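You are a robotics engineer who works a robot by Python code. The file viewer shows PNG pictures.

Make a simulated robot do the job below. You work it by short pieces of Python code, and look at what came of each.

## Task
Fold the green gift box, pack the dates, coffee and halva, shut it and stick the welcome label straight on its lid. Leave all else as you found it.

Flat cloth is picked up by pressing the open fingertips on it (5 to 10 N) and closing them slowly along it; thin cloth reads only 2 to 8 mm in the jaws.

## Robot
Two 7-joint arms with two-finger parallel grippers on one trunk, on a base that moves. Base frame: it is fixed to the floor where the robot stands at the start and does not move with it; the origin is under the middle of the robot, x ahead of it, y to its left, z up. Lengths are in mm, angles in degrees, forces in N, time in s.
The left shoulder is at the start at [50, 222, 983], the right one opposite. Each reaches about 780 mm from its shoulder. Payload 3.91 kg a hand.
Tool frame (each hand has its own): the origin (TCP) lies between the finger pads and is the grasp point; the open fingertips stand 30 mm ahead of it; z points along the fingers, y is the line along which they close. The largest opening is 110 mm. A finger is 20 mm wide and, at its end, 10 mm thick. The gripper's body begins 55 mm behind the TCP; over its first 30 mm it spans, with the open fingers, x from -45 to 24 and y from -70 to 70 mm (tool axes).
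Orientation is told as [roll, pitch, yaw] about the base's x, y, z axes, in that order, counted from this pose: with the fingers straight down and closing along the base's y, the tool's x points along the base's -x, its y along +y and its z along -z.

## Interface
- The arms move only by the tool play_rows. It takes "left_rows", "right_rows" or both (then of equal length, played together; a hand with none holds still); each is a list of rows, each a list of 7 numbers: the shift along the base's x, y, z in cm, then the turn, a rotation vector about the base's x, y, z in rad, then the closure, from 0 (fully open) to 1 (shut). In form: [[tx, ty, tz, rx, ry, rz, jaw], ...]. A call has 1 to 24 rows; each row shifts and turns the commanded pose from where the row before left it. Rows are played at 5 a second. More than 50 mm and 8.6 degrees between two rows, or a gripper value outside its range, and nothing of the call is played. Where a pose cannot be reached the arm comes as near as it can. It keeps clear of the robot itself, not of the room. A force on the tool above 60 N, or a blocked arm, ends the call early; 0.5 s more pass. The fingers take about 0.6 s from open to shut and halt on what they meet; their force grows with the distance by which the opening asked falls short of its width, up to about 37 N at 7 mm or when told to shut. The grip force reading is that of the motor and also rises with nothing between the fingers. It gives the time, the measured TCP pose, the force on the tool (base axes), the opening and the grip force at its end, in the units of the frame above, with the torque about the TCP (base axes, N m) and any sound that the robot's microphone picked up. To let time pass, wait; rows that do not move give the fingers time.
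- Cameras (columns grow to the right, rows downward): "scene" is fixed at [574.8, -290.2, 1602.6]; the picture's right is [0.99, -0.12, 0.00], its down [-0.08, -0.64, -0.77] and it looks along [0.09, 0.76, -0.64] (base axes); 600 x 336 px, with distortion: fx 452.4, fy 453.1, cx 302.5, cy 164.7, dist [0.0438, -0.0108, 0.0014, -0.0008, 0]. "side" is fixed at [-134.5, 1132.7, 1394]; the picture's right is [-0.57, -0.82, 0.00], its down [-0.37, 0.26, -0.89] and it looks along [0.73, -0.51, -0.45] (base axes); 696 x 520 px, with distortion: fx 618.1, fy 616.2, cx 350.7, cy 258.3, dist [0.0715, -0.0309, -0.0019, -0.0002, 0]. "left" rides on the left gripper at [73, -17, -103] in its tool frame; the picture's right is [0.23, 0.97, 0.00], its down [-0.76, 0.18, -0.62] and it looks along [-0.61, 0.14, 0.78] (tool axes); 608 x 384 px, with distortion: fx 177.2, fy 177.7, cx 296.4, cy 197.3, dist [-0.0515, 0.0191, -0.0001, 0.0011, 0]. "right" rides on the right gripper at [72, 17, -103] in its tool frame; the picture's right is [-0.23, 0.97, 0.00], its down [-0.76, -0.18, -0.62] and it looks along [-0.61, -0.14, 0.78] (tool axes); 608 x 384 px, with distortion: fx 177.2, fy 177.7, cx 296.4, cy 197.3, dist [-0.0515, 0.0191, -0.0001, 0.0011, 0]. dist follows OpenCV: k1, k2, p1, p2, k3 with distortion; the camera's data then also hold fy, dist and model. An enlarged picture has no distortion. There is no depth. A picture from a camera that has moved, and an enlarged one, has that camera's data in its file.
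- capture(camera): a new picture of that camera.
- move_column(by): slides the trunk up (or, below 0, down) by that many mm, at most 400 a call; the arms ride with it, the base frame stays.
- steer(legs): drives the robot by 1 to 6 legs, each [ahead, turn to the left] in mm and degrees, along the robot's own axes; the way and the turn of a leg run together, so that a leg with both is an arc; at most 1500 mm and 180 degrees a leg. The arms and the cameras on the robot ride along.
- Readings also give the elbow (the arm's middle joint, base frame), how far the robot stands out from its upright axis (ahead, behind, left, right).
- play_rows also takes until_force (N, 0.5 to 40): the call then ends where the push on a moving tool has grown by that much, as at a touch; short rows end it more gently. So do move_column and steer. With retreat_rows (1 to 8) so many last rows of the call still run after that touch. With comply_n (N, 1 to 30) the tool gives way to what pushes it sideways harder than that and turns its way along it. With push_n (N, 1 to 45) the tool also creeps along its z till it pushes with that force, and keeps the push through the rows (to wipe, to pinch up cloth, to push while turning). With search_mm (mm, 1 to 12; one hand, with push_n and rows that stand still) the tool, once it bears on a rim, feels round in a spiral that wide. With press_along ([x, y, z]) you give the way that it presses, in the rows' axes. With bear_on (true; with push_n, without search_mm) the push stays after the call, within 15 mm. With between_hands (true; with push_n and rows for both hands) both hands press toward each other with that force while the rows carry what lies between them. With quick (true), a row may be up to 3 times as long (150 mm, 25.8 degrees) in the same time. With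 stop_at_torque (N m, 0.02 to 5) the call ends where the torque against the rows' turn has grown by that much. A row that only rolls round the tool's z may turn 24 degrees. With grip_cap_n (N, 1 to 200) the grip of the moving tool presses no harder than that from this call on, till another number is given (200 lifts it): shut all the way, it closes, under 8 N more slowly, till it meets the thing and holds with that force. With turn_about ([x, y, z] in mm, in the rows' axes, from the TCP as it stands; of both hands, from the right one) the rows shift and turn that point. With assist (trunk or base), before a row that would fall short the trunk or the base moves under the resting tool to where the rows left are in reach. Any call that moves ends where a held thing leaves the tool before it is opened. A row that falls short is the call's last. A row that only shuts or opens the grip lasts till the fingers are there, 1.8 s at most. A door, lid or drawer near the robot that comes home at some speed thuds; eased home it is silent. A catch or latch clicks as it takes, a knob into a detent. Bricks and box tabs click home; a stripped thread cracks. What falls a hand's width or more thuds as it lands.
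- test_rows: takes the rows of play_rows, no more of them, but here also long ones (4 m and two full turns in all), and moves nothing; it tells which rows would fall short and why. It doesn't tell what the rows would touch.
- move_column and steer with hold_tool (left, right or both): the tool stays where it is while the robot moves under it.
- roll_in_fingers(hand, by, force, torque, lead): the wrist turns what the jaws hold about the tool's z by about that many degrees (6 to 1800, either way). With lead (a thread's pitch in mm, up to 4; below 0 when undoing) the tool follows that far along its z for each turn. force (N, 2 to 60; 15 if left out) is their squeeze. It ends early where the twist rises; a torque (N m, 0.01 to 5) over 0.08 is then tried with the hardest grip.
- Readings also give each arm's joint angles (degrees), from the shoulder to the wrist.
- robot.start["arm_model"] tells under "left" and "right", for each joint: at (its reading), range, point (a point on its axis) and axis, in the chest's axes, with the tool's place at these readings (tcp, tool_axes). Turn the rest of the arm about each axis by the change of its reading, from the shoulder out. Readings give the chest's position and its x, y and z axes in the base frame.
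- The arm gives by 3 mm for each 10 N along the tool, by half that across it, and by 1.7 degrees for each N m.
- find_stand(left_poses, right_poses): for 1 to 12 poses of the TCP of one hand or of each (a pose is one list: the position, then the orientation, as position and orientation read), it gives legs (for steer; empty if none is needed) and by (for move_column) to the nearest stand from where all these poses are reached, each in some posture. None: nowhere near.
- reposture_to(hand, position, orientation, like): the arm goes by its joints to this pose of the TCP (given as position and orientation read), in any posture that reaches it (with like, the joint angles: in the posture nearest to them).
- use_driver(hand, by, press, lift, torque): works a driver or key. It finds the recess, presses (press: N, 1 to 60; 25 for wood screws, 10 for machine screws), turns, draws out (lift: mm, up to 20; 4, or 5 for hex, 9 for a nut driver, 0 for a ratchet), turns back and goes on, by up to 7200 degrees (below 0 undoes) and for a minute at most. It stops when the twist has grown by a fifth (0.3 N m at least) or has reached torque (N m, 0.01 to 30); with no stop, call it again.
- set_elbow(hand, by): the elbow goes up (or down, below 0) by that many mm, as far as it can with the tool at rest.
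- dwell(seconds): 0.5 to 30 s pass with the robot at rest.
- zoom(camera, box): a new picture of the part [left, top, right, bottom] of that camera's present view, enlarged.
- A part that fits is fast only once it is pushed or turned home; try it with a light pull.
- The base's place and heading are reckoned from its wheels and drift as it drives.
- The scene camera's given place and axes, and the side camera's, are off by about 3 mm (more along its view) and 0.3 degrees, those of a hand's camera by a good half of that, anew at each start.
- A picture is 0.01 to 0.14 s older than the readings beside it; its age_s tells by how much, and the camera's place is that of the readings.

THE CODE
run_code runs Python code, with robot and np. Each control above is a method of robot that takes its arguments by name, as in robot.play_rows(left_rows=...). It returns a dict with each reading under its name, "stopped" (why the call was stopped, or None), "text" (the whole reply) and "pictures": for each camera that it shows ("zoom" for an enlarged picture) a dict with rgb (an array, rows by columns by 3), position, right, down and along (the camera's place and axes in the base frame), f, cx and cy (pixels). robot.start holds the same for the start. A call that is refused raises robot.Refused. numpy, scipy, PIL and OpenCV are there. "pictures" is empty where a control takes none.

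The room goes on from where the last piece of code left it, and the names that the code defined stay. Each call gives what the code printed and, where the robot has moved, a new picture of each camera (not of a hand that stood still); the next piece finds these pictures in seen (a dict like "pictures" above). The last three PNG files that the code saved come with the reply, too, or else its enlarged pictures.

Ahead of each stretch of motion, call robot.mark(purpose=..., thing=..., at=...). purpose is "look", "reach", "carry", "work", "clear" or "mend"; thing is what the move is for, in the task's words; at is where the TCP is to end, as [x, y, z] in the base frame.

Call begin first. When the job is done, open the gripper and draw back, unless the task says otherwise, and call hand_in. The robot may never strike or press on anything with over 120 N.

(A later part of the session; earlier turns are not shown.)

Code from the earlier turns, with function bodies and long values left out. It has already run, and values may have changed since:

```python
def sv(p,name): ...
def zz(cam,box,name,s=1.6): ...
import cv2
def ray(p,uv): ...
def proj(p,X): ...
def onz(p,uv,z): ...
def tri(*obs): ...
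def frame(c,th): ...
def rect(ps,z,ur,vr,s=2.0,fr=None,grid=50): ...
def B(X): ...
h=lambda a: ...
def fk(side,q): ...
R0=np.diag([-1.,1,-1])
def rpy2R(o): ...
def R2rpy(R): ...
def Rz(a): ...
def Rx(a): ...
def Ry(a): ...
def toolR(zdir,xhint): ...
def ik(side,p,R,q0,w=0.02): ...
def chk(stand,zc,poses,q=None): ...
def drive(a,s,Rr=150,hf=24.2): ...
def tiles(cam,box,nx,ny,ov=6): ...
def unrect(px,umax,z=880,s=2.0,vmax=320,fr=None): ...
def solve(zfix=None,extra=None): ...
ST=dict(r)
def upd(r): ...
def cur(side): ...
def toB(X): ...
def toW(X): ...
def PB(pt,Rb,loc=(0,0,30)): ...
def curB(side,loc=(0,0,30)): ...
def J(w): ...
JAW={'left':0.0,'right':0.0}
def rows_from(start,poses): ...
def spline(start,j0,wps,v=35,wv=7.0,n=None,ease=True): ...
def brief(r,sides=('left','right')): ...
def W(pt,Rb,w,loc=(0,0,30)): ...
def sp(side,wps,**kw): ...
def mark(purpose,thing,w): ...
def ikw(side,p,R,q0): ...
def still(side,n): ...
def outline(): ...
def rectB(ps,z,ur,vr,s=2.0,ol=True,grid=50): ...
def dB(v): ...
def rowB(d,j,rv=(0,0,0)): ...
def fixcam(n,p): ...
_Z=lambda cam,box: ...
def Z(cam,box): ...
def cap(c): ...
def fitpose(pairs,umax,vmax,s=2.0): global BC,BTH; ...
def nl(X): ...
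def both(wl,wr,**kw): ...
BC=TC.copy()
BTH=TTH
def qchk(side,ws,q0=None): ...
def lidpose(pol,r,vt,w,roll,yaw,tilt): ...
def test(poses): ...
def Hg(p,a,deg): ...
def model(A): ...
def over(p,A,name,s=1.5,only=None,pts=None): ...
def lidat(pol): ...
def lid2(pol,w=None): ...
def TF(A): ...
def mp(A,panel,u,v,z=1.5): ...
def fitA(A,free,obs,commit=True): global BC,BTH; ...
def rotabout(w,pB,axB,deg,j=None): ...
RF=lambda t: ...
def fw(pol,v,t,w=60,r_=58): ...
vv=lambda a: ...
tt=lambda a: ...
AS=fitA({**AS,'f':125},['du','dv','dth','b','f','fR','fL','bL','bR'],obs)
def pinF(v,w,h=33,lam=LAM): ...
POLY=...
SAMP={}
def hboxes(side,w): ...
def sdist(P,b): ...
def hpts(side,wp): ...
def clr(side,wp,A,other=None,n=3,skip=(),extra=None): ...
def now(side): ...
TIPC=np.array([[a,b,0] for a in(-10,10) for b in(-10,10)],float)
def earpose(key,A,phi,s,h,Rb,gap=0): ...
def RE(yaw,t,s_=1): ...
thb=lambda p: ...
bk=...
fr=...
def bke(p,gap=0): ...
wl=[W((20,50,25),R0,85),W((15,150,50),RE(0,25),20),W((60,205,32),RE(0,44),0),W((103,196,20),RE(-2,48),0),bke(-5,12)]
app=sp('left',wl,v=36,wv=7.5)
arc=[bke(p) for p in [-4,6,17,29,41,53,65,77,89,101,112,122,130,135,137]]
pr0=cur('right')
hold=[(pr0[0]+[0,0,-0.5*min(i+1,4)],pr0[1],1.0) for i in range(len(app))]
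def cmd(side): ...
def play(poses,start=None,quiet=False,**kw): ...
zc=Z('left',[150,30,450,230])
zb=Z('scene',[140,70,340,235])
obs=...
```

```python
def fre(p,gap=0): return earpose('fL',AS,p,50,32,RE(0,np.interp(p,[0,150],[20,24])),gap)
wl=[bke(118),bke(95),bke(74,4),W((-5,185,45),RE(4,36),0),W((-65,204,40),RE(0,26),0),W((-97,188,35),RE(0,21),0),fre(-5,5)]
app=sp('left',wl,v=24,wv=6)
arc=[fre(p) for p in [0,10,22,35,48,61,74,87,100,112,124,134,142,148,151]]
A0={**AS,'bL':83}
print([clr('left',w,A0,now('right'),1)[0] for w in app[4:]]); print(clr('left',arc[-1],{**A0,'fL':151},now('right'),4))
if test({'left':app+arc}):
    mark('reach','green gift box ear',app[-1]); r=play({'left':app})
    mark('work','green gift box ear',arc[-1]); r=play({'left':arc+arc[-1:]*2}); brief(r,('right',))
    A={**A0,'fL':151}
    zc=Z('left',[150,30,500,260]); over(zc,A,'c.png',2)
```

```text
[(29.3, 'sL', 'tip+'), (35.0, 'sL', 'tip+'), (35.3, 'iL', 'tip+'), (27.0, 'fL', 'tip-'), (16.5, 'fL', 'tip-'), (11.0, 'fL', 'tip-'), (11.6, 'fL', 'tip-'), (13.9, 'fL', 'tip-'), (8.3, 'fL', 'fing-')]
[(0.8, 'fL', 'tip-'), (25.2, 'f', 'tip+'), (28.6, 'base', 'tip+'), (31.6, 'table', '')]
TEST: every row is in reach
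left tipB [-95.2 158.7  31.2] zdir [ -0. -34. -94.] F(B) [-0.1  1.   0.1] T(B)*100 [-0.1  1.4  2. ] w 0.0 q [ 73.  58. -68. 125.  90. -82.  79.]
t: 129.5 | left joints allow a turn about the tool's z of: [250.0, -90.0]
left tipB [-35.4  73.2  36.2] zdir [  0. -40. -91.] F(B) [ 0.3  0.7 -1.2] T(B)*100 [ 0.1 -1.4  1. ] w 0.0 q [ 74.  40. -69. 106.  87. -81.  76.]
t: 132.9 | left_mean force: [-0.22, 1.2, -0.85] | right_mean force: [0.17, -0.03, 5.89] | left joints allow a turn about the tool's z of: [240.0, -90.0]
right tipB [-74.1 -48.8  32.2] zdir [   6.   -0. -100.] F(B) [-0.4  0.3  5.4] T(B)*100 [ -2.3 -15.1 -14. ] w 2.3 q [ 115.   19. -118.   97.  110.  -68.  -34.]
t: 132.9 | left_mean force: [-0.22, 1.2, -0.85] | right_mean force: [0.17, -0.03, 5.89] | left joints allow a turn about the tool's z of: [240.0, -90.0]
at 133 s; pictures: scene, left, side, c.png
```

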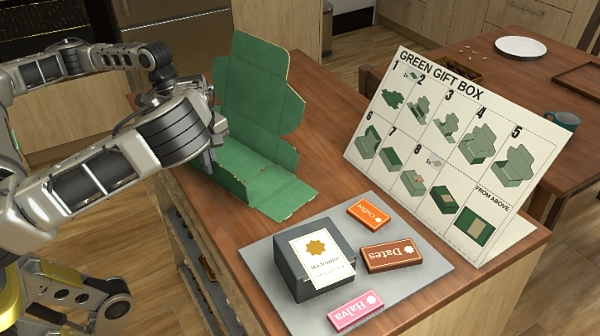

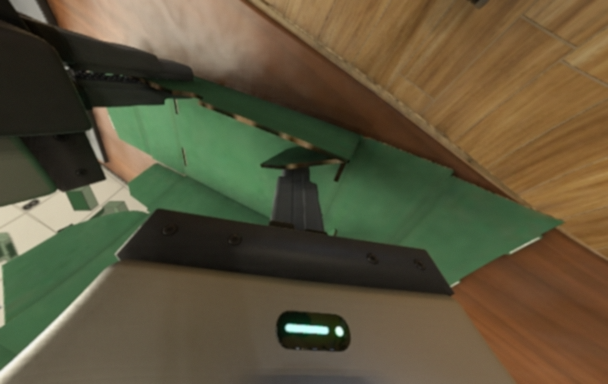

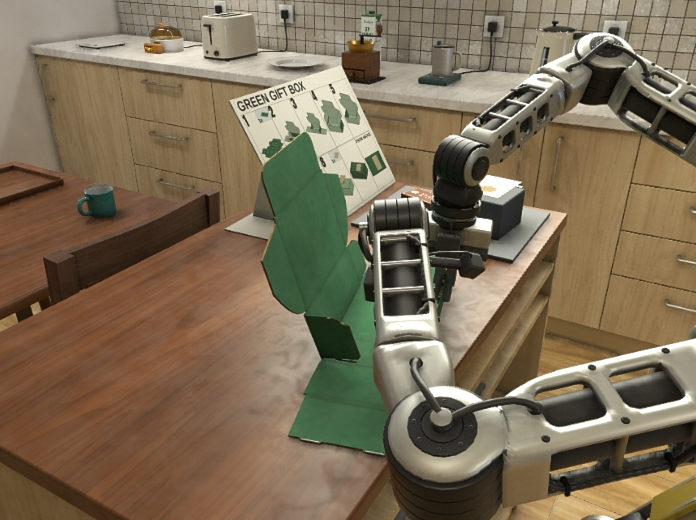

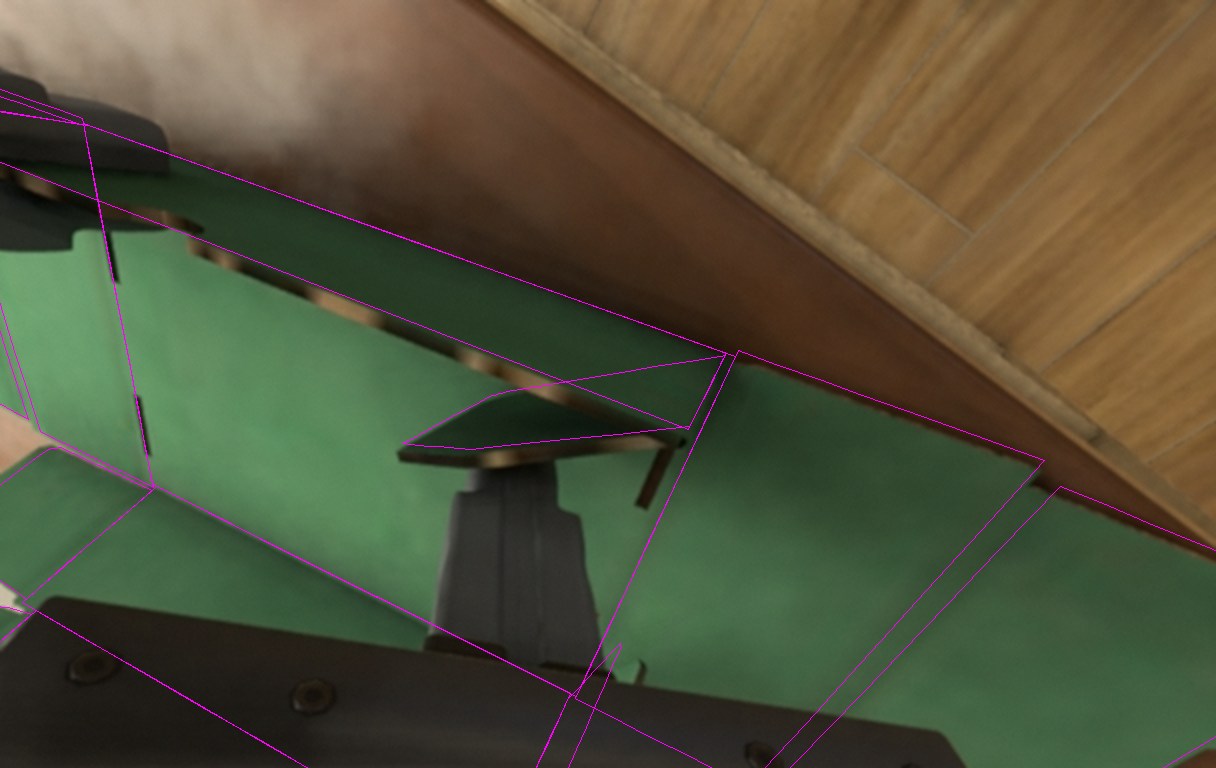

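```python
def sidepose(s_,p,n,t,w,u=-5):
    d=np.array([np.cos(np.radians(t)),-np.sin(np.radians(t))]); a=np.array(p)+5*d+np.array(n)*5*abs(np.dot(n,d))
    if w is None: w=max(0,(118-a[0])/d[0])
    c=a+w/2*d; return W((u,s_*c[0],c[1]),Rx(-s_*t)@R0,w)
def ph1(s_,th,t,r_=132):
    a=np.radians(th); n=np.array([np.sin(a),-np.cos(a)]); return sidepose(s_,np.array([112.8,1.5])+r_*np.array([np.cos(a),np.sin(a)])+1.5*n,n,t,0)
def ph2(s_,al,t,rho=57,w=None):
    a=np.radians(al); n=np.array([np.sin(a),np.cos(a)]); return sidepose(s_,np.array([112.0,75.7])+rho*np.array([-np.cos(a),np.sin(a)])+1.5*n,n,t,w)
RS50=Rx(-50)@R0; loL=(0,10,30)
wl=[fre(128),fre(104),fre(82,4),W((-20,200,45),RE(0,36),0),W((-8,280,25),RS50,0,loc=loL),W((-5,287,5),RS50,0,loc=loL)]
app=sp('left',wl,v=24,wv=6)
pr_hold=cmd('right'); pr_meas=cur('right')
tilt=[rotabout((pr_meas[0]+[0,0,1.5],pr_meas[1],1.0),(0,-112.8,0),(1,0,0),a) for a in [0.3,1.5,3.2,4.8,5.9,6.4]]
Pr=[(pr_hold[0],pr_hold[1],1.0)]*(len(app)-3)+tilt
if test({'left':app,'right':Pr}):
    mark('reach','green gift box side wall',app[-1]); r=play({'left':app,'right':Pr})
    A={**AS,'bL':83,'fL':86,'T':Hg((0,-112.8,0),(1,0,0),6.4)}
    over(Z('left',[100,0,520,260]),A,'a.png',2); over(Z('side',[230,200,520,480]),A,'b.png',1.6); over(Z('scene',[140,70,340,235]),A,'c.png',2)
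```

```text
TEST: every row is in reach
left tipB [ -5.4 281.   11.7] zdir [ -0. -77. -64.] F(B) [-0.1 -0.3 -0.3] T(B)*100 [-1.5  1.3  1. ] w 0.0 q [ 48.  79. -56.  97. 130. -63.  16.]
right tipB [-75. -53.  40.] zdir [  5.   9. -99.] F(B) [-0.9  1.4  4.4] T(B)*100 [-67.    4.6 -10. ] w 2.3 q [ 114.   23. -115.   98.  112.  -67.  -38.]
t: 136.2 | left joints allow a turn about the tool's z of: [190.0, -160.0] | right joints allow a turn about the tool's z of: [230.0, -130.0]
at 136 s; pictures: scene, right, left, side, a.png, b.png, c.png
```

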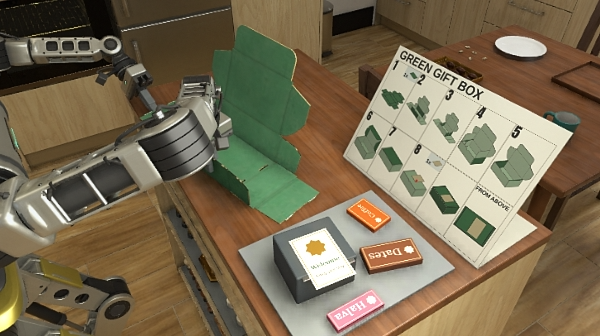

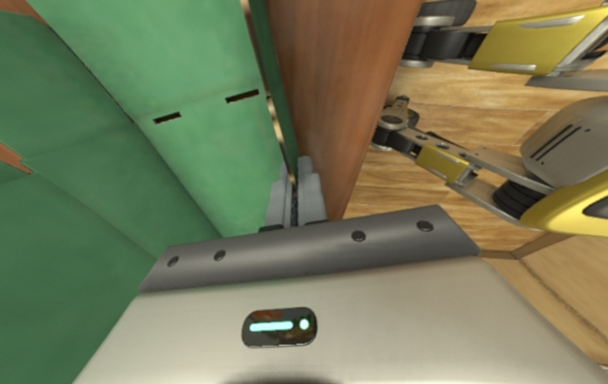

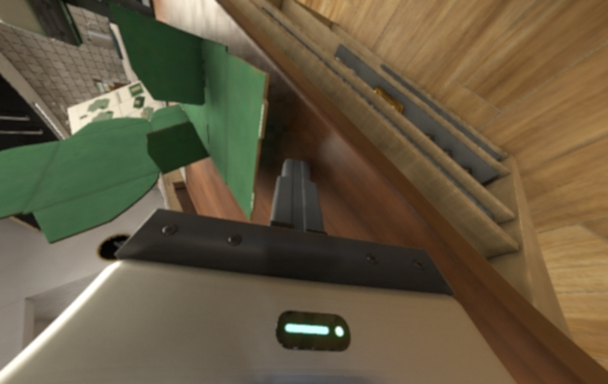

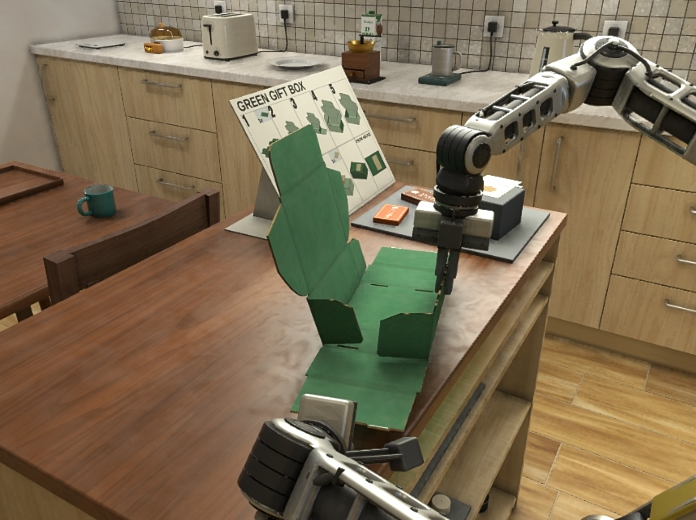

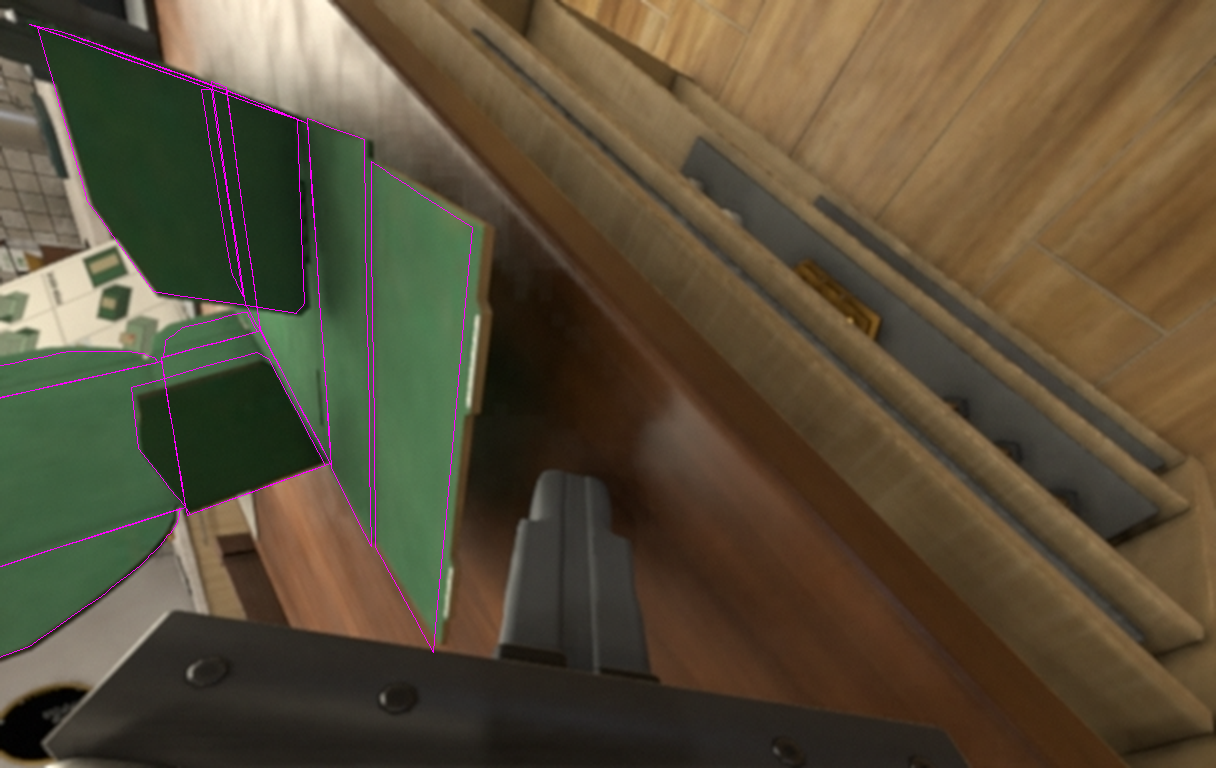

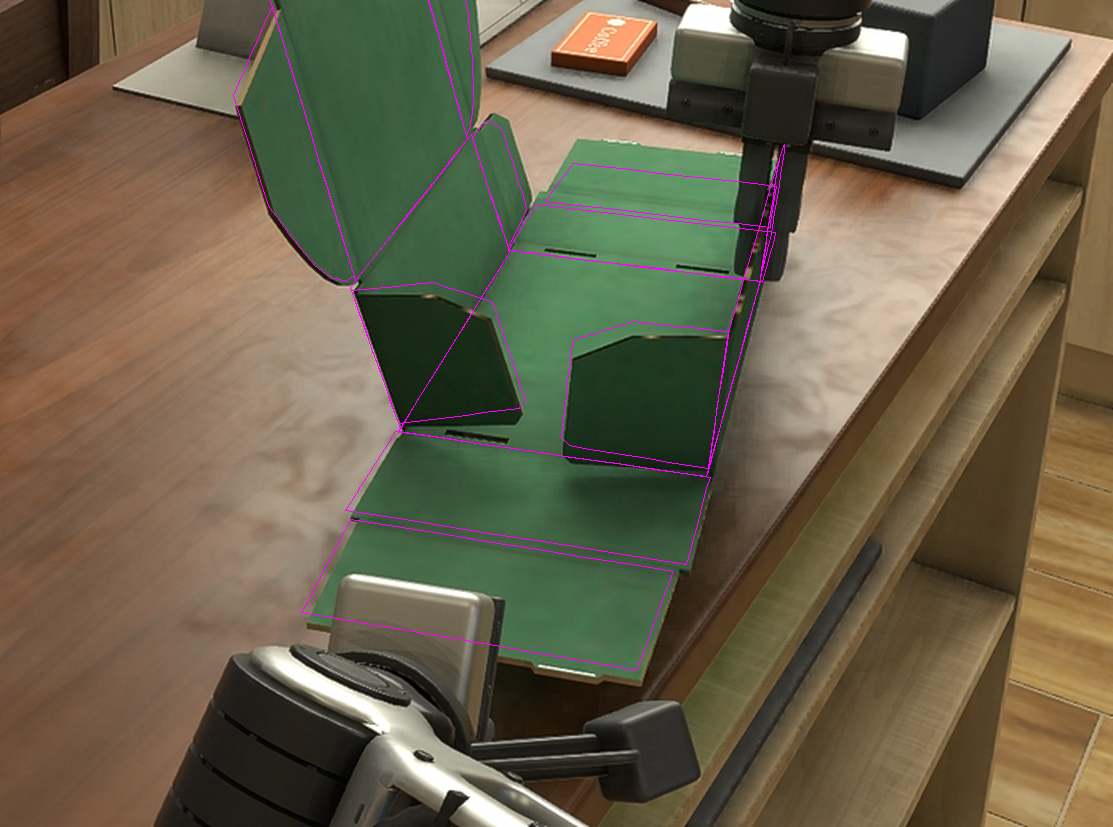

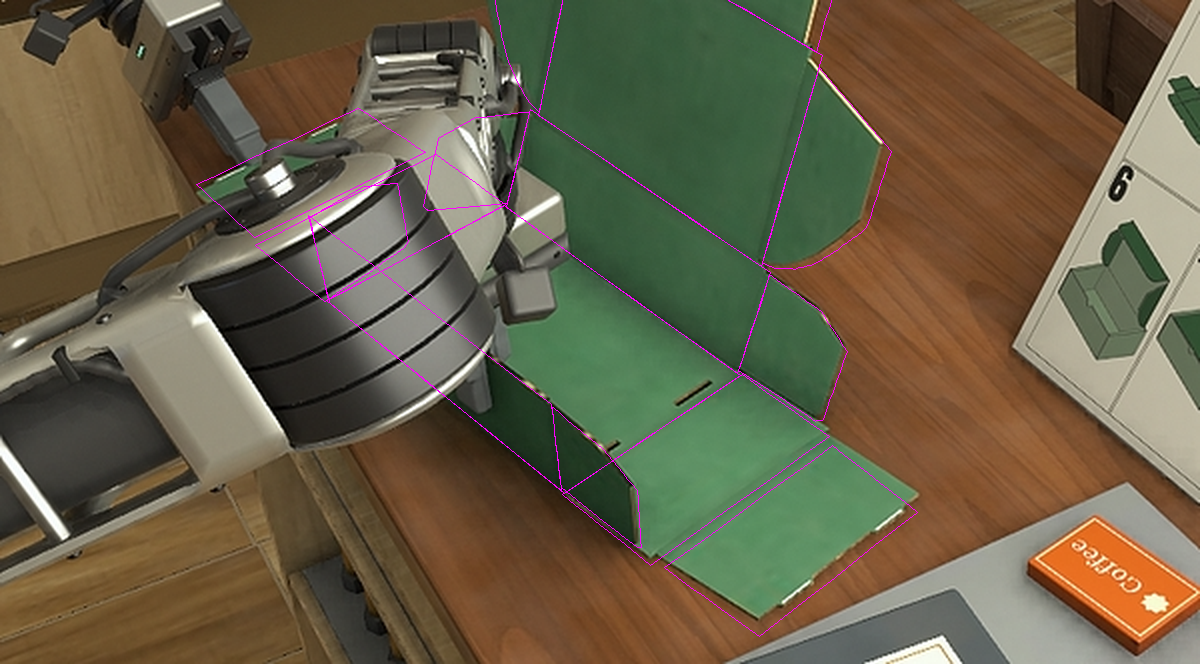

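```python
AS.update(bL=75,fL=76)
wins=W((-5,256,3.5),RS50,0,loc=loL)
mark('reach','green gift box side wall',wins); r=play({'left':sp('left',[wins],n=4)})
ths=[8,10,14,20,27,35,43,51,59,67,74,80,85,88,90]
tq=lambda th: float(np.interp(th,[8,40,90],[50,48,36]))
p1=[ph1(1,th,tq(th),r_=np.interp(th,[8,40],[131,133])) for th in ths]
down=[rotabout((pr_meas[0]+[0,0,dz],pr_meas[1],1.0),(0,-112.8,0),(1,0,0),a) for a,dz in [(5.5,1),(3.5,0.5),(1.5,0),(0.3,-1),(0,-1.6)]]
for th in (8,27,51,74,90): print(th,clr('left',ph1(1,th,tq(th)),{**AS,'sL':max(th,13)},now('right'),3))
Pl=[p1[0]]*3+p1
if test({'left':Pl,'right':down}):
    mark('work','green gift box side wall',p1[-1]); r=play({'left':Pl,'right':down})
    A={**AS,'sL':90,'bL':90,'fL':90}
    over(Z('left',[100,0,520,260]),A,'a.png',2); over(Z('side',[230,200,520,480]),A,'b.png',1.6); over(Z('scene',[140,70,340,235]),A,'c.png',2)
```

```text
left tipB [ -4.1 249.3  12.4] zdir [  0. -77. -64.] F(B) [-0.4  0.3 -0.3] T(B)*100 [-0.4 -3.6  0. ] w 0.0 q [ 49.  75. -56. 100. 125. -60.  22.]
t: 137.5 | left joints allow a turn about the tool's z of: [200.0, -150.0]
8 [(-0.6, 'iL', 'fing-'), (2.7, 'table', ''), (54.5, 'sL', 'tip-')]
27 [(-5.1, 'iL', 'tip-'), (44.5, 'table', ''), (55.1, 'sL', 'tip-')]
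51 [(0.3, 'iL', 'tip-'), (56.7, 'sL', 'tip-'), (77.6, 'bL', 'tip-')]
74 [(0.6, 'iL', 'tip-'), (53.9, 'sL', 'tip+'), (60.5, 'bL', 'tip+')]
90 [(0.2, 'iL', 'tip-'), (50.6, 'sL', 'tip+'), (53.6, 'bL', 'tip+')]
TEST: every row is in reach
left tipB [ -6.9 121.6 132.8] zdir [  0. -58. -81.] F(B) [-0.8  0.8 -0.4] T(B)*100 [-2.8 -0.2 -2. ] w 0.0 q [ 80.  52. -61. 102. 104. -80.  64.]
right tipB [-72.7 -46.9  31.8] zdir [   6.    2. -100.] F(B) [1.2 0.6 3.3] T(B)*100 [-11.1 -11.5   5. ] w 2.3 q [ 116.   19. -118.   97.  110.  -67.  -35.]
t: 141.6 | left joints allow a turn about the tool's z of: [230.0, -110.0] | right joints allow a turn about the tool's z of: [220.0, -140.0]
at 142 s; pictures: scene, right, left, side, a.png, b.png, c.png
```

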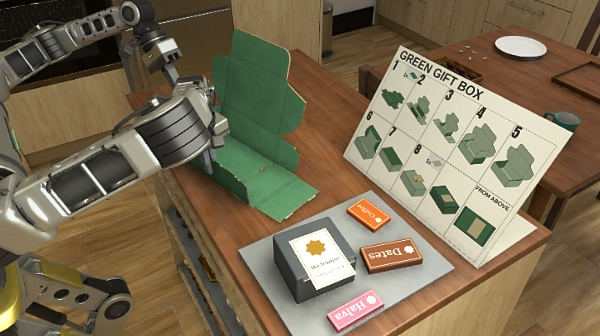

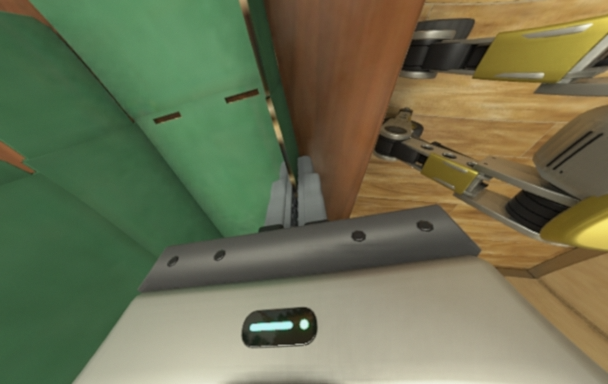

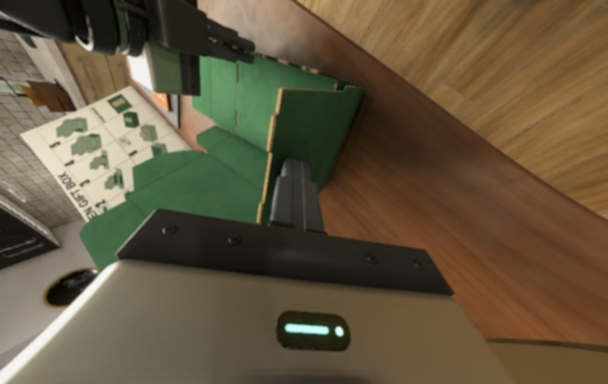

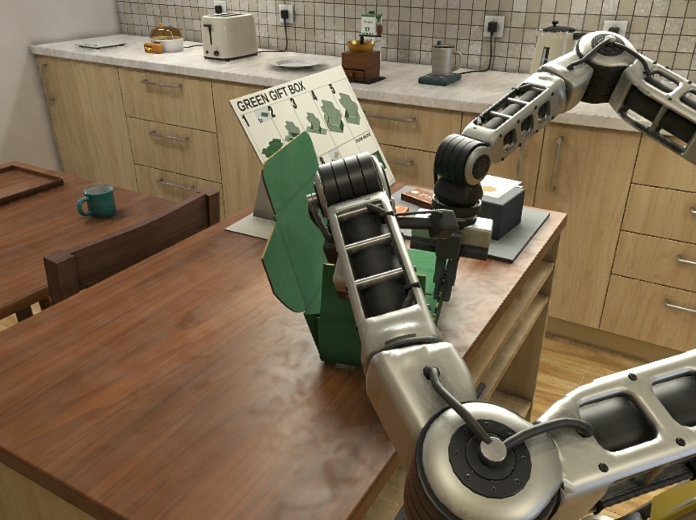

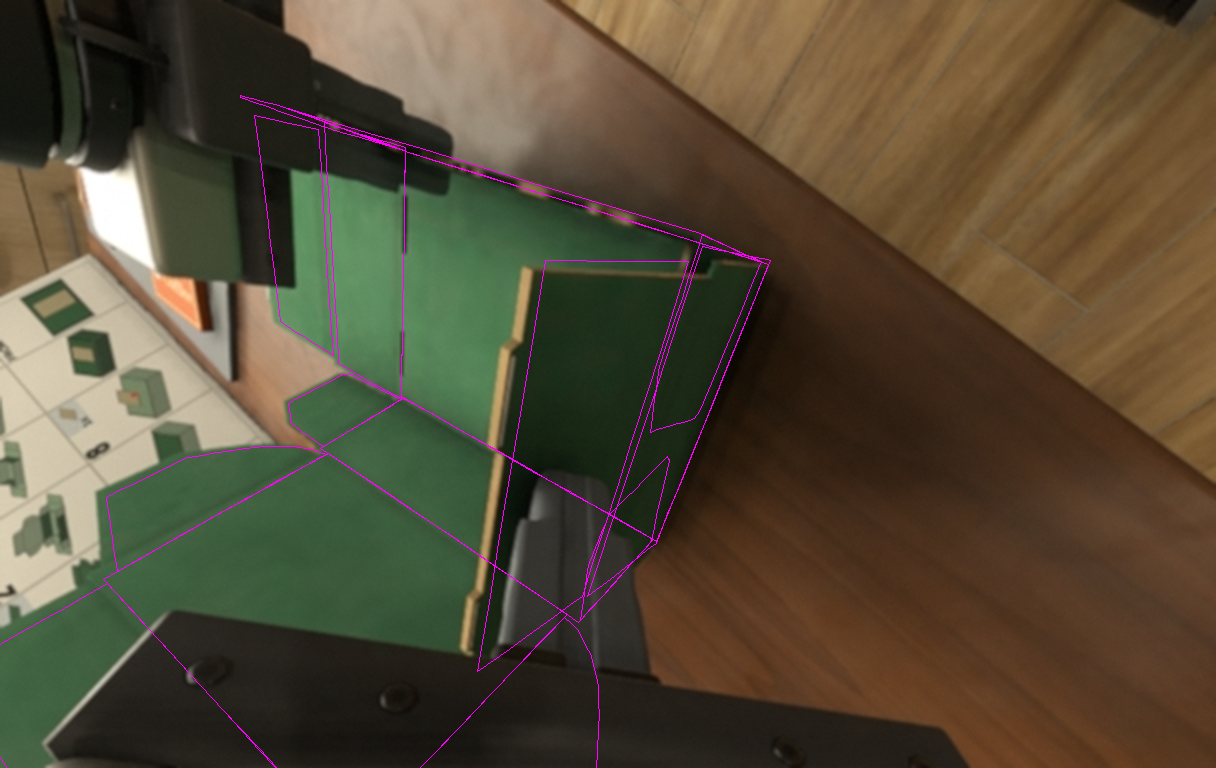

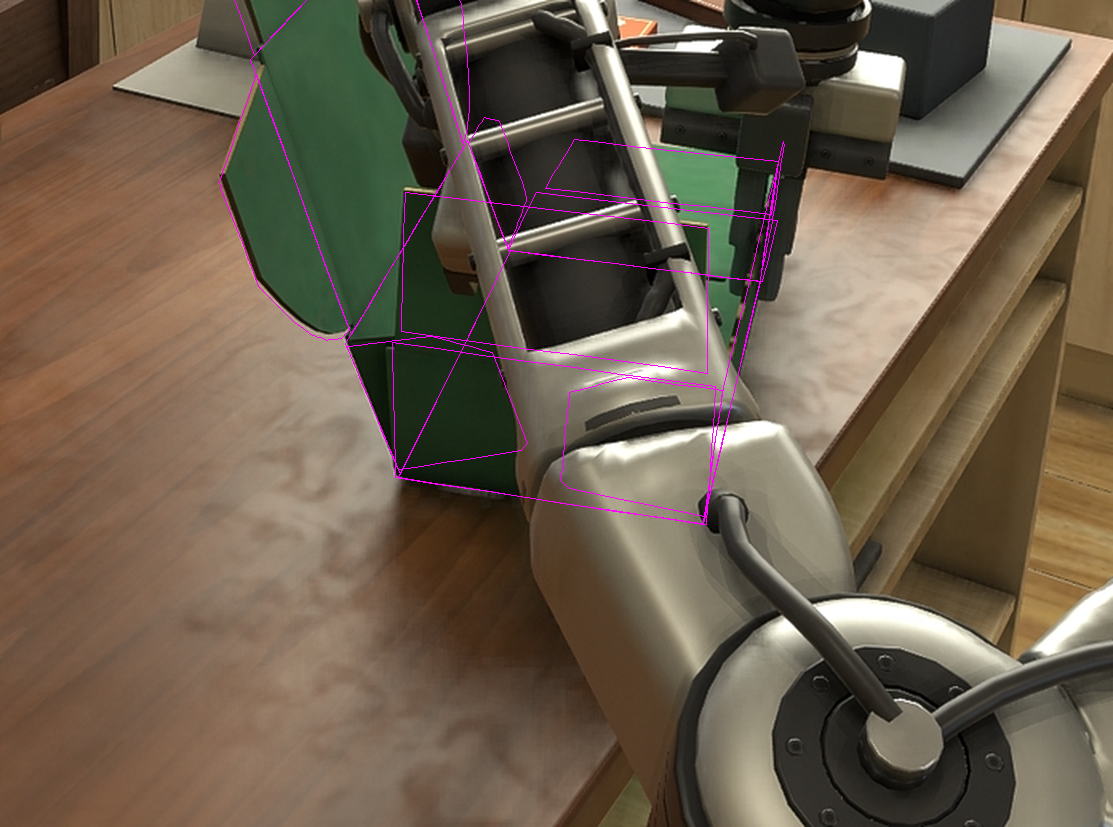

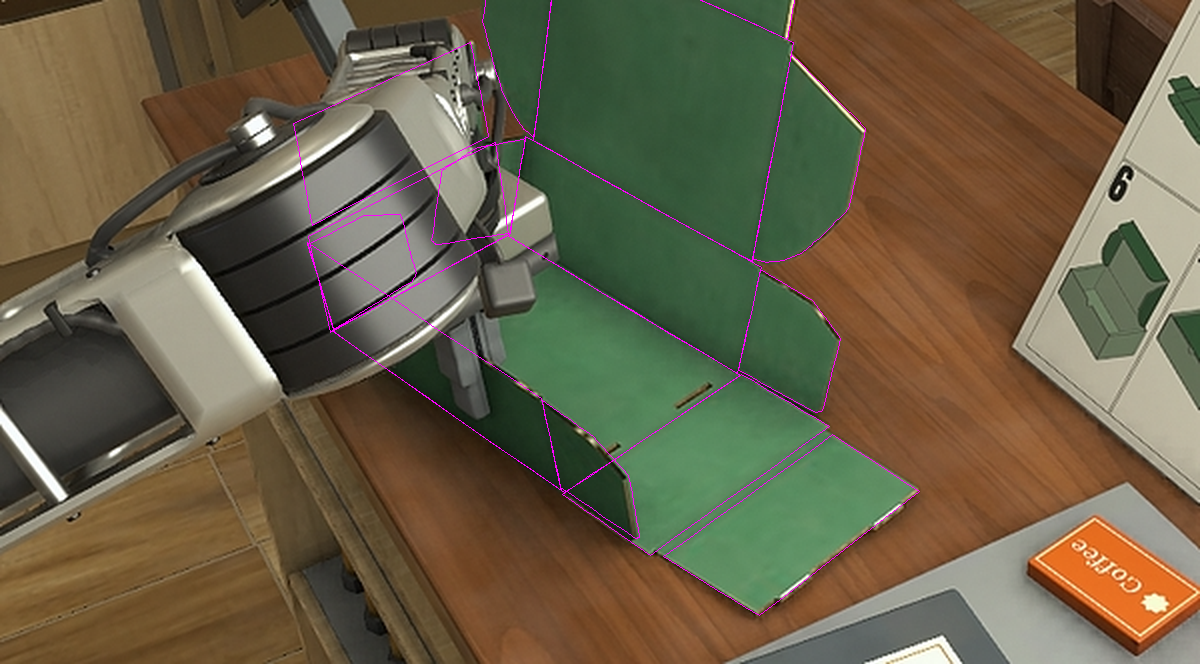

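```python
als=[87,82,76,69,62,55,48,42,36,32,30]
t2=lambda al: float(np.interp(al,[0,90],[25,36]))
p2=[ph2(1,a,t2(a)) for a in als]
print([round(110*(1-w[2])) for w in p2]); print(clr('left',p2[-1],{**AS,'sL':90,'bL':90,'fL':90,'iL':60},now('right'),5))
if test({'left':p2}):
    mark('work','green gift box inner wall',p2[-1]); r=play({'left':p2+p2[-1:]*2}); brief(r,('right',))
    A={**AS,'sL':90,'bL':90,'fL':90,'iL':60}
    over(Z('left',[150,30,450,240]),A,'a.png',2); over(Z('side',[270,270,400,390]),A,'b.png',1.6); over(Z('scene',[140,70,340,235]),A,'c.png',2)
```

```text
[0, 6, 13, 22, 30, 37, 44, 49, 53, 56, 57]
[(-3.6, 'iL', 'tip-'), (3.7, 'sL', 'tip+'), (11.8, 'fL', 'tip+'), (20.7, 'bL', 'tip+'), (60.1, 'f', 'tip+')]
TEST: every row is in reach
left tipB [-3.6 92.8 89.2] zdir [ -0. -49. -87.] F(B) [ 1.2 -0.2  3.8] T(B)*100 [-15.1   2.3  -1. ] w 57.3 q [ 80.  44. -66. 100.  96. -80.  68.]
t: 144.3 | left_mean force: [0.19, -0.26, 4.05] | right_mean force: [-0.07, 0.73, 3.63] | left joints allow a turn about the tool's z of: [240.0, -100.0]
right tipB [-73.3 -47.5  31.1] zdir [   6.    1. -100.] F(B) [0.5 0.6 3.1] T(B)*100 [-40.2 -11.7   1. ] w 2.3 q [ 116.   19. -118.   97.  110.  -67.  -35.]
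t: 144.3 | left_mean force: [0.19, -0.26, 4.05] | right_mean force: [-0.07, 0.73, 3.63] | left joints allow a turn about the tool's z of: [240.0, -100.0]
at 144 s; pictures: scene, left, side, a.png, b.png, c.png
```

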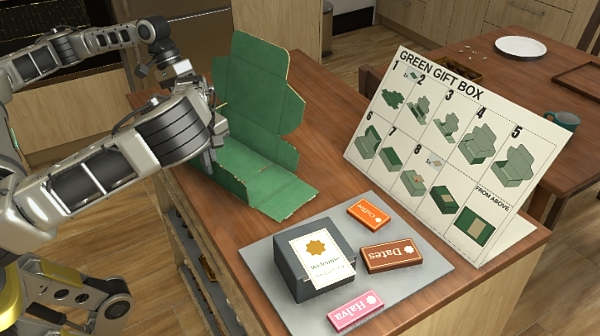

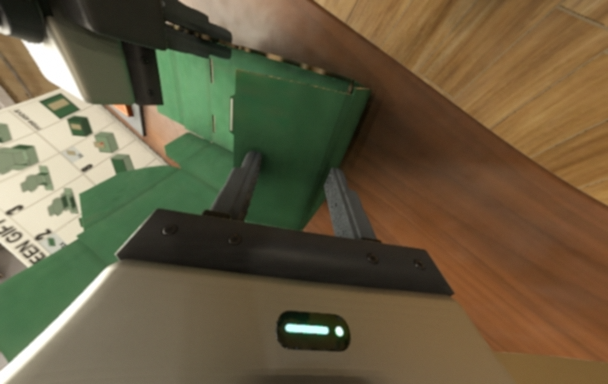

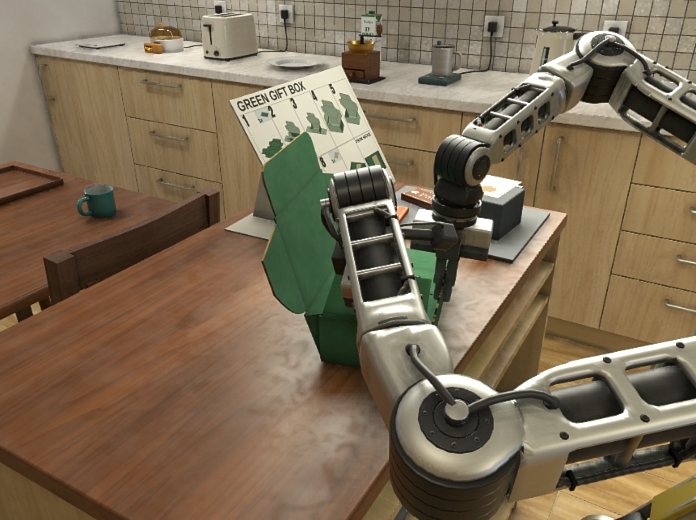

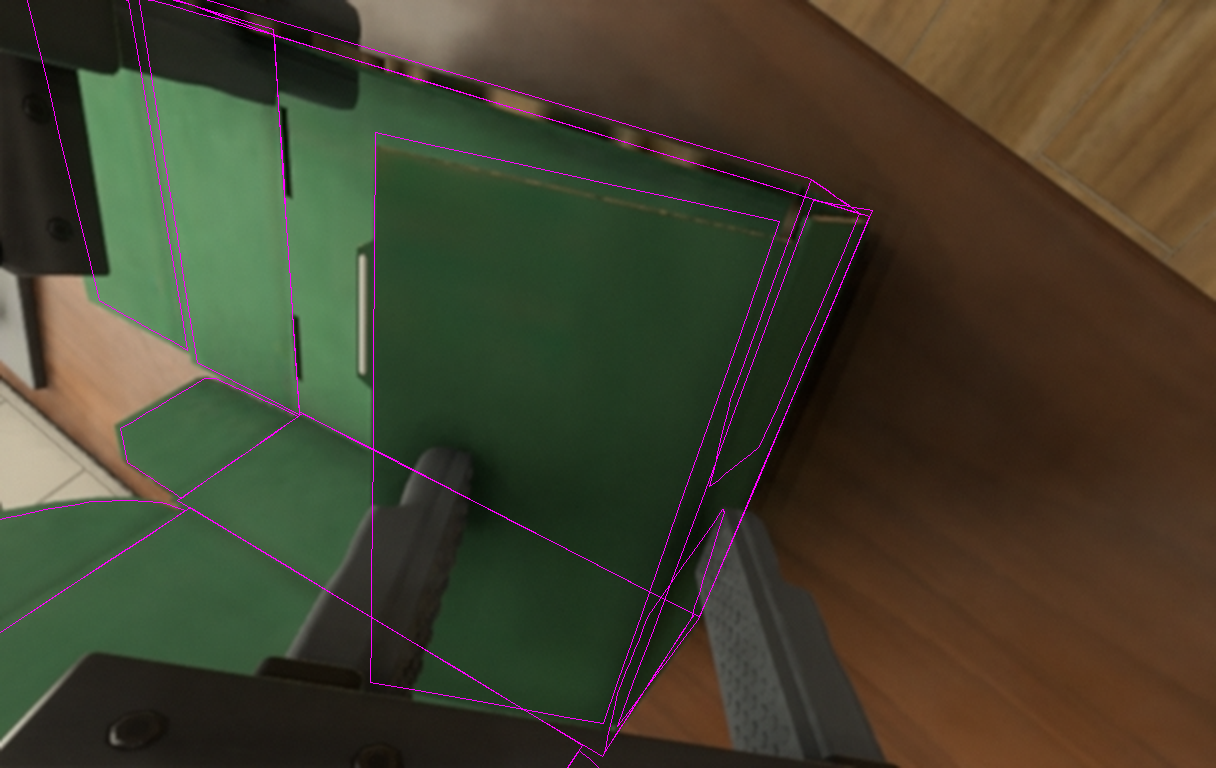

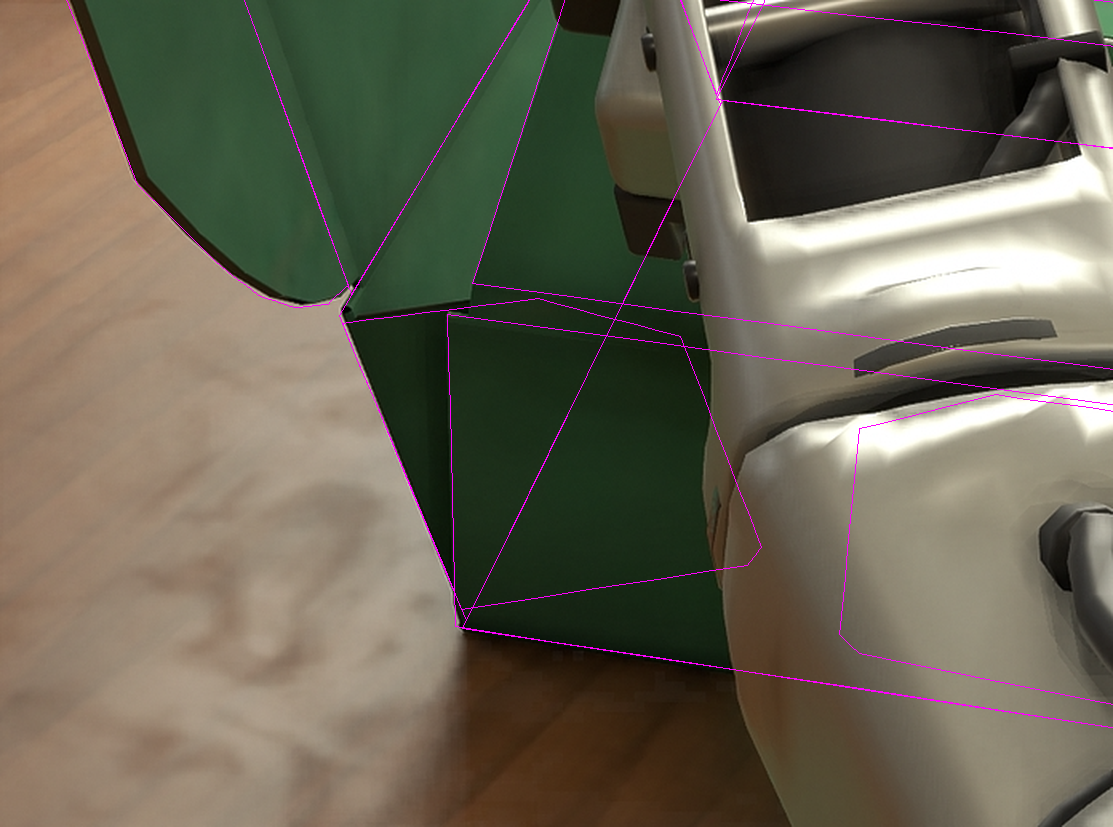

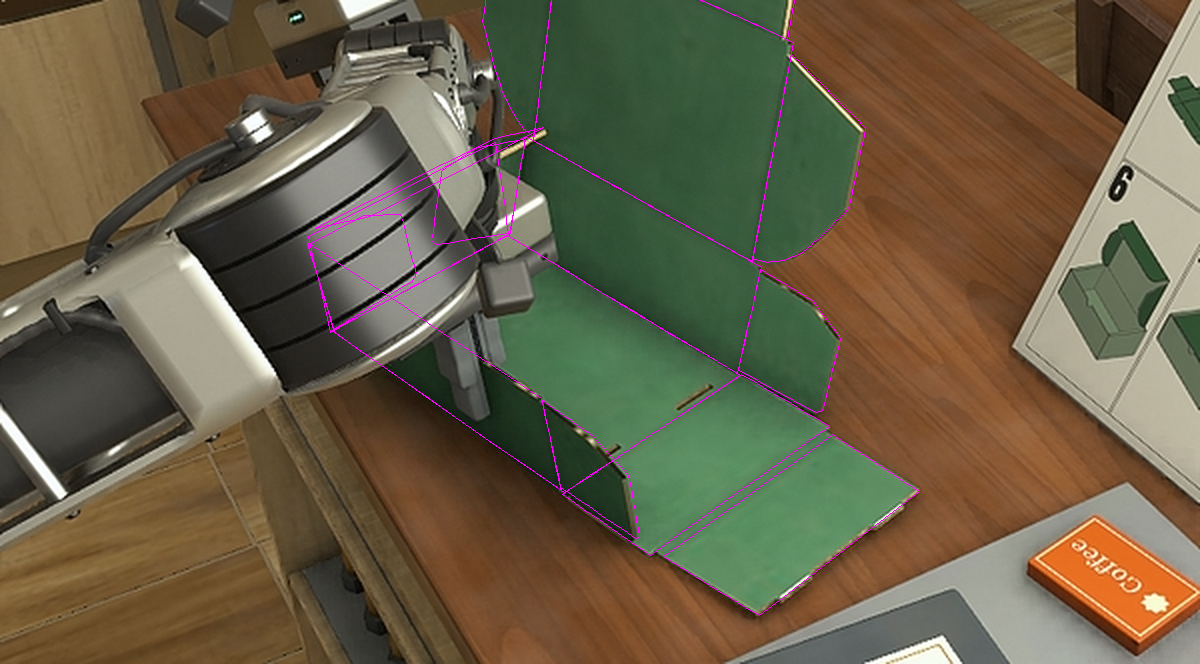

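```python
zz('side',[298,302,338,332],'a.png',1.6)
zz('left',[325,70,385,110],'b.png',2)
zz('right',[150,0,330,120],'c.png',2)
```

```text
at 144 s; pictures: a.png, b.png, c.png
```

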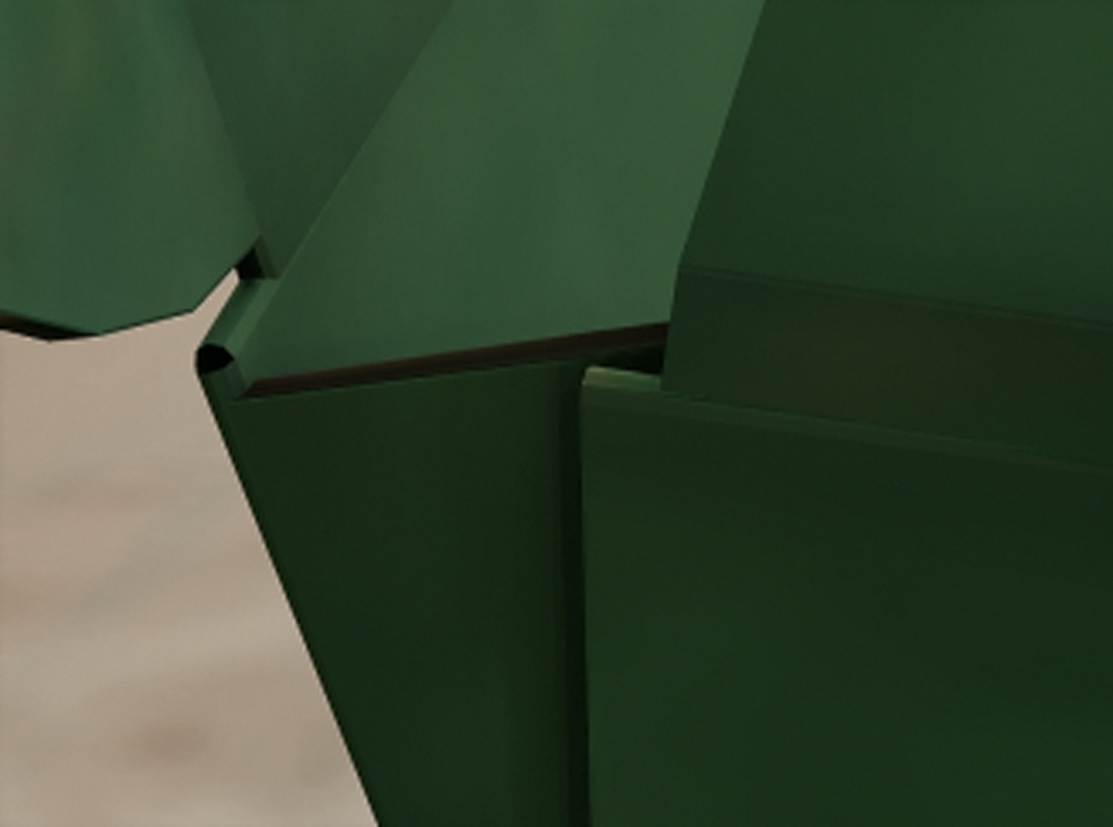

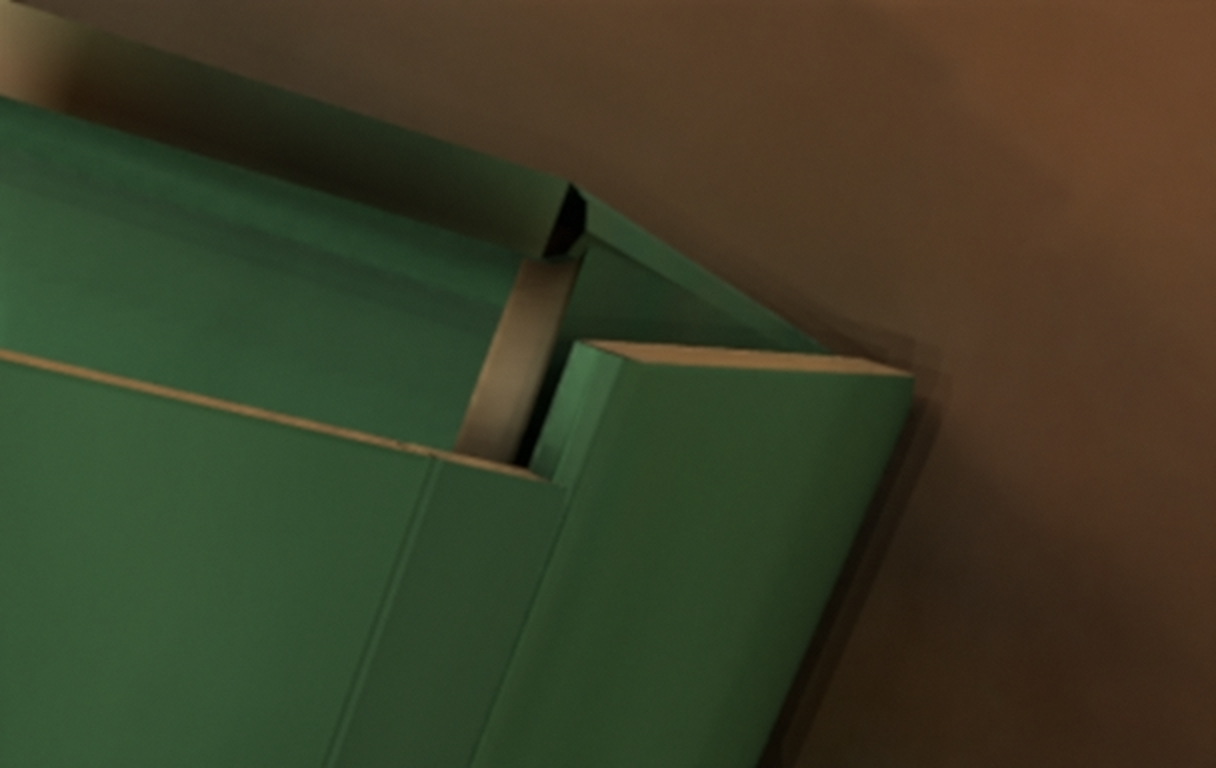

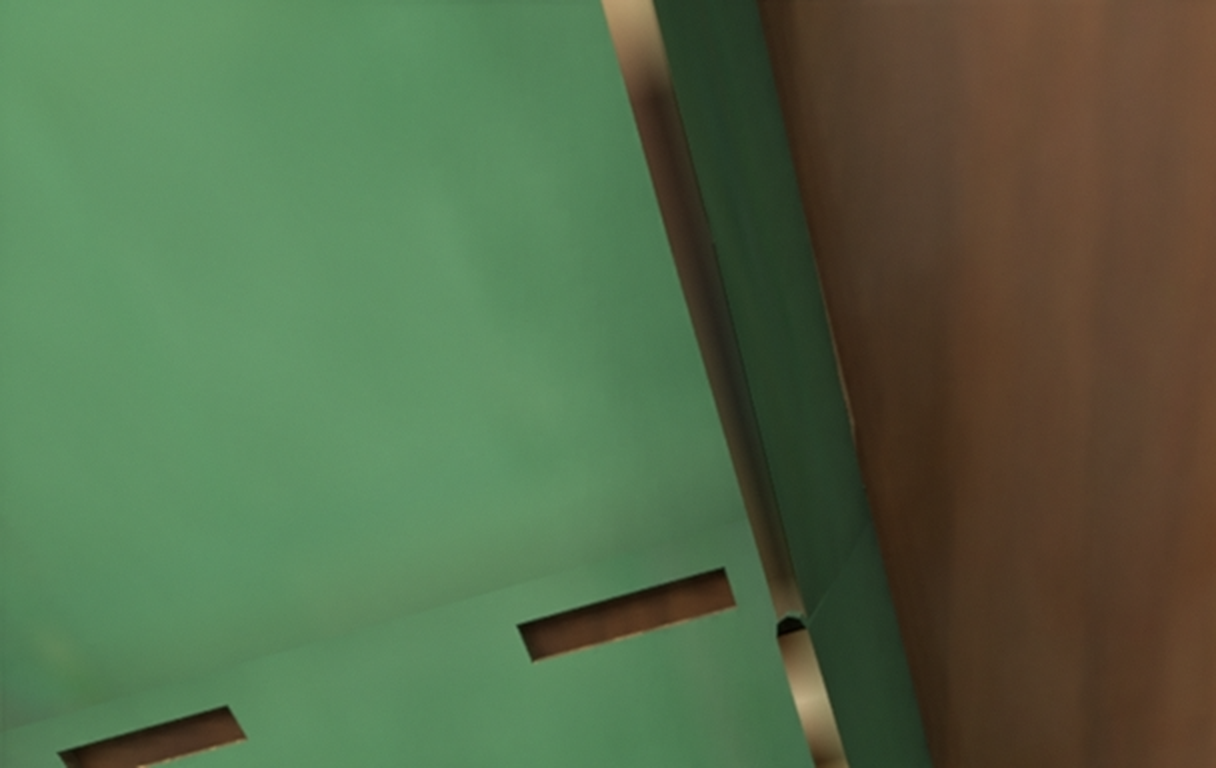

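```python
def ph3(s_,tot,t,rho=51,vB=115.0,u=-5):
    g=np.radians(tot/2); C2=np.array([112.8,75.7])+6.5*np.array([-np.sin(g),np.cos(g)]); e=np.array([-np.sin(2*g),np.cos(2*g)]); n=np.array([np.cos(2*g),np.sin(2*g)])
    p=C2+rho*e+1.5*n; d=np.array([np.cos(np.radians(t)),-np.sin(np.radians(t))])
    k=5*np.clip((130-tot)/60,0,1)      # contact goes from the tip's middle to its pad edge
    a=p+k*d+n*max(k*np.dot(n,-d),(10-k)*np.dot(n,d),0)
    w=max(0,(vB-a[0])/d[0]); c=a+w/2*d; return W((u,s_*c[0],c[1]),Rx(-s_*t)@R0,w)
t3=lambda tot: float(np.interp(tot,[64,90,120,150,172,180],[29,25,19,10,1,0]))
tots=[68,73,78,83,88,93,98,103,108,113,118]
p3=[ph3(1,a,t3(a),vB=np.interp(a,[64,85],[117,114.8])) for a in tots]
print(curB('left')[0],[ (toB(w[0]+30*w[1][:,2]).round(1)[1:],round(110*(1-w[2]))) for w in p3[::2]])
for a,w in list(zip(tots,p3))[::5]: print(clr('left',w,{**AS,'sL':90,'bL':90,'fL':90,'iL':a},now('right'),3))
mark('work','green gift box inner wall',p3[-1]); r=play({'left':p3},until_force=9); brief(r,('right',))
A={**AS,'sL':90,'bL':90,'fL':90,'iL':118}
over(Z('left',[150,30,450,240]),A,'a.png',2); over(Z('side',[270,270,400,390]),A,'b.png',1.6); over(Z('scene',[140,70,340,235]),A,'c.png',2)
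```

```text
[-3.6 92.8 89.2] [(array([91.8, 86.3]), 56), (array([89.4, 78.7]), 59), (array([87.7, 70.7]), 60), (array([87.1, 62.7]), 60), (array([87.4, 54.9]), 59), (array([88.4, 47.5]), 56)]
[(0.3, 'iL', 'tip-'), (2.6, 'sL', 'tip+'), (8.9, 'fL', 'tip+')]
[(0.6, 'iL', 'tip-'), (1.3, 'sL', 'tip+'), (3.1, 'fL', 'tip+')]
[(0.0, 'iL', 'tip-'), (1.1, 'sL', 'tip+'), (3.0, 'fL', 'tip+')]
left tipB [-4.8 88.9 68.5] zdir [ -0. -39. -92.] F(B) [0.  0.5 4.5] T(B)*100 [-14.7  -1.9  -1. ] w 59.5 q [ 80.  40. -69.  99.  92. -83.  70.]
t: 146.6 | left joints allow a turn about the tool's z of: [240.0, -100.0] | stopped in row 9 (left hand): the force on the tool changed by as much as was asked; the commanded pose now lies on the row's line, as far along as the tool got
right tipB [-74.1 -48.8  31.6] zdir [   6.    1. -100.] F(B) [0.2 0.5 0.2] T(B)*100 [-0.5 -2.2  2. ] w 2.3 q [ 116.   19. -118.   97.  110.  -67.  -35.]
t: 146.6 | left joints allow a turn about the tool's z of: [240.0, -100.0] | stopped in row 9 (left hand): the force on the tool changed by as much as was asked; the commanded pose now lies on the row's line, as far along as the tool got
at 147 s; pictures: scene, left, side, a.png, b.png, c.png
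```

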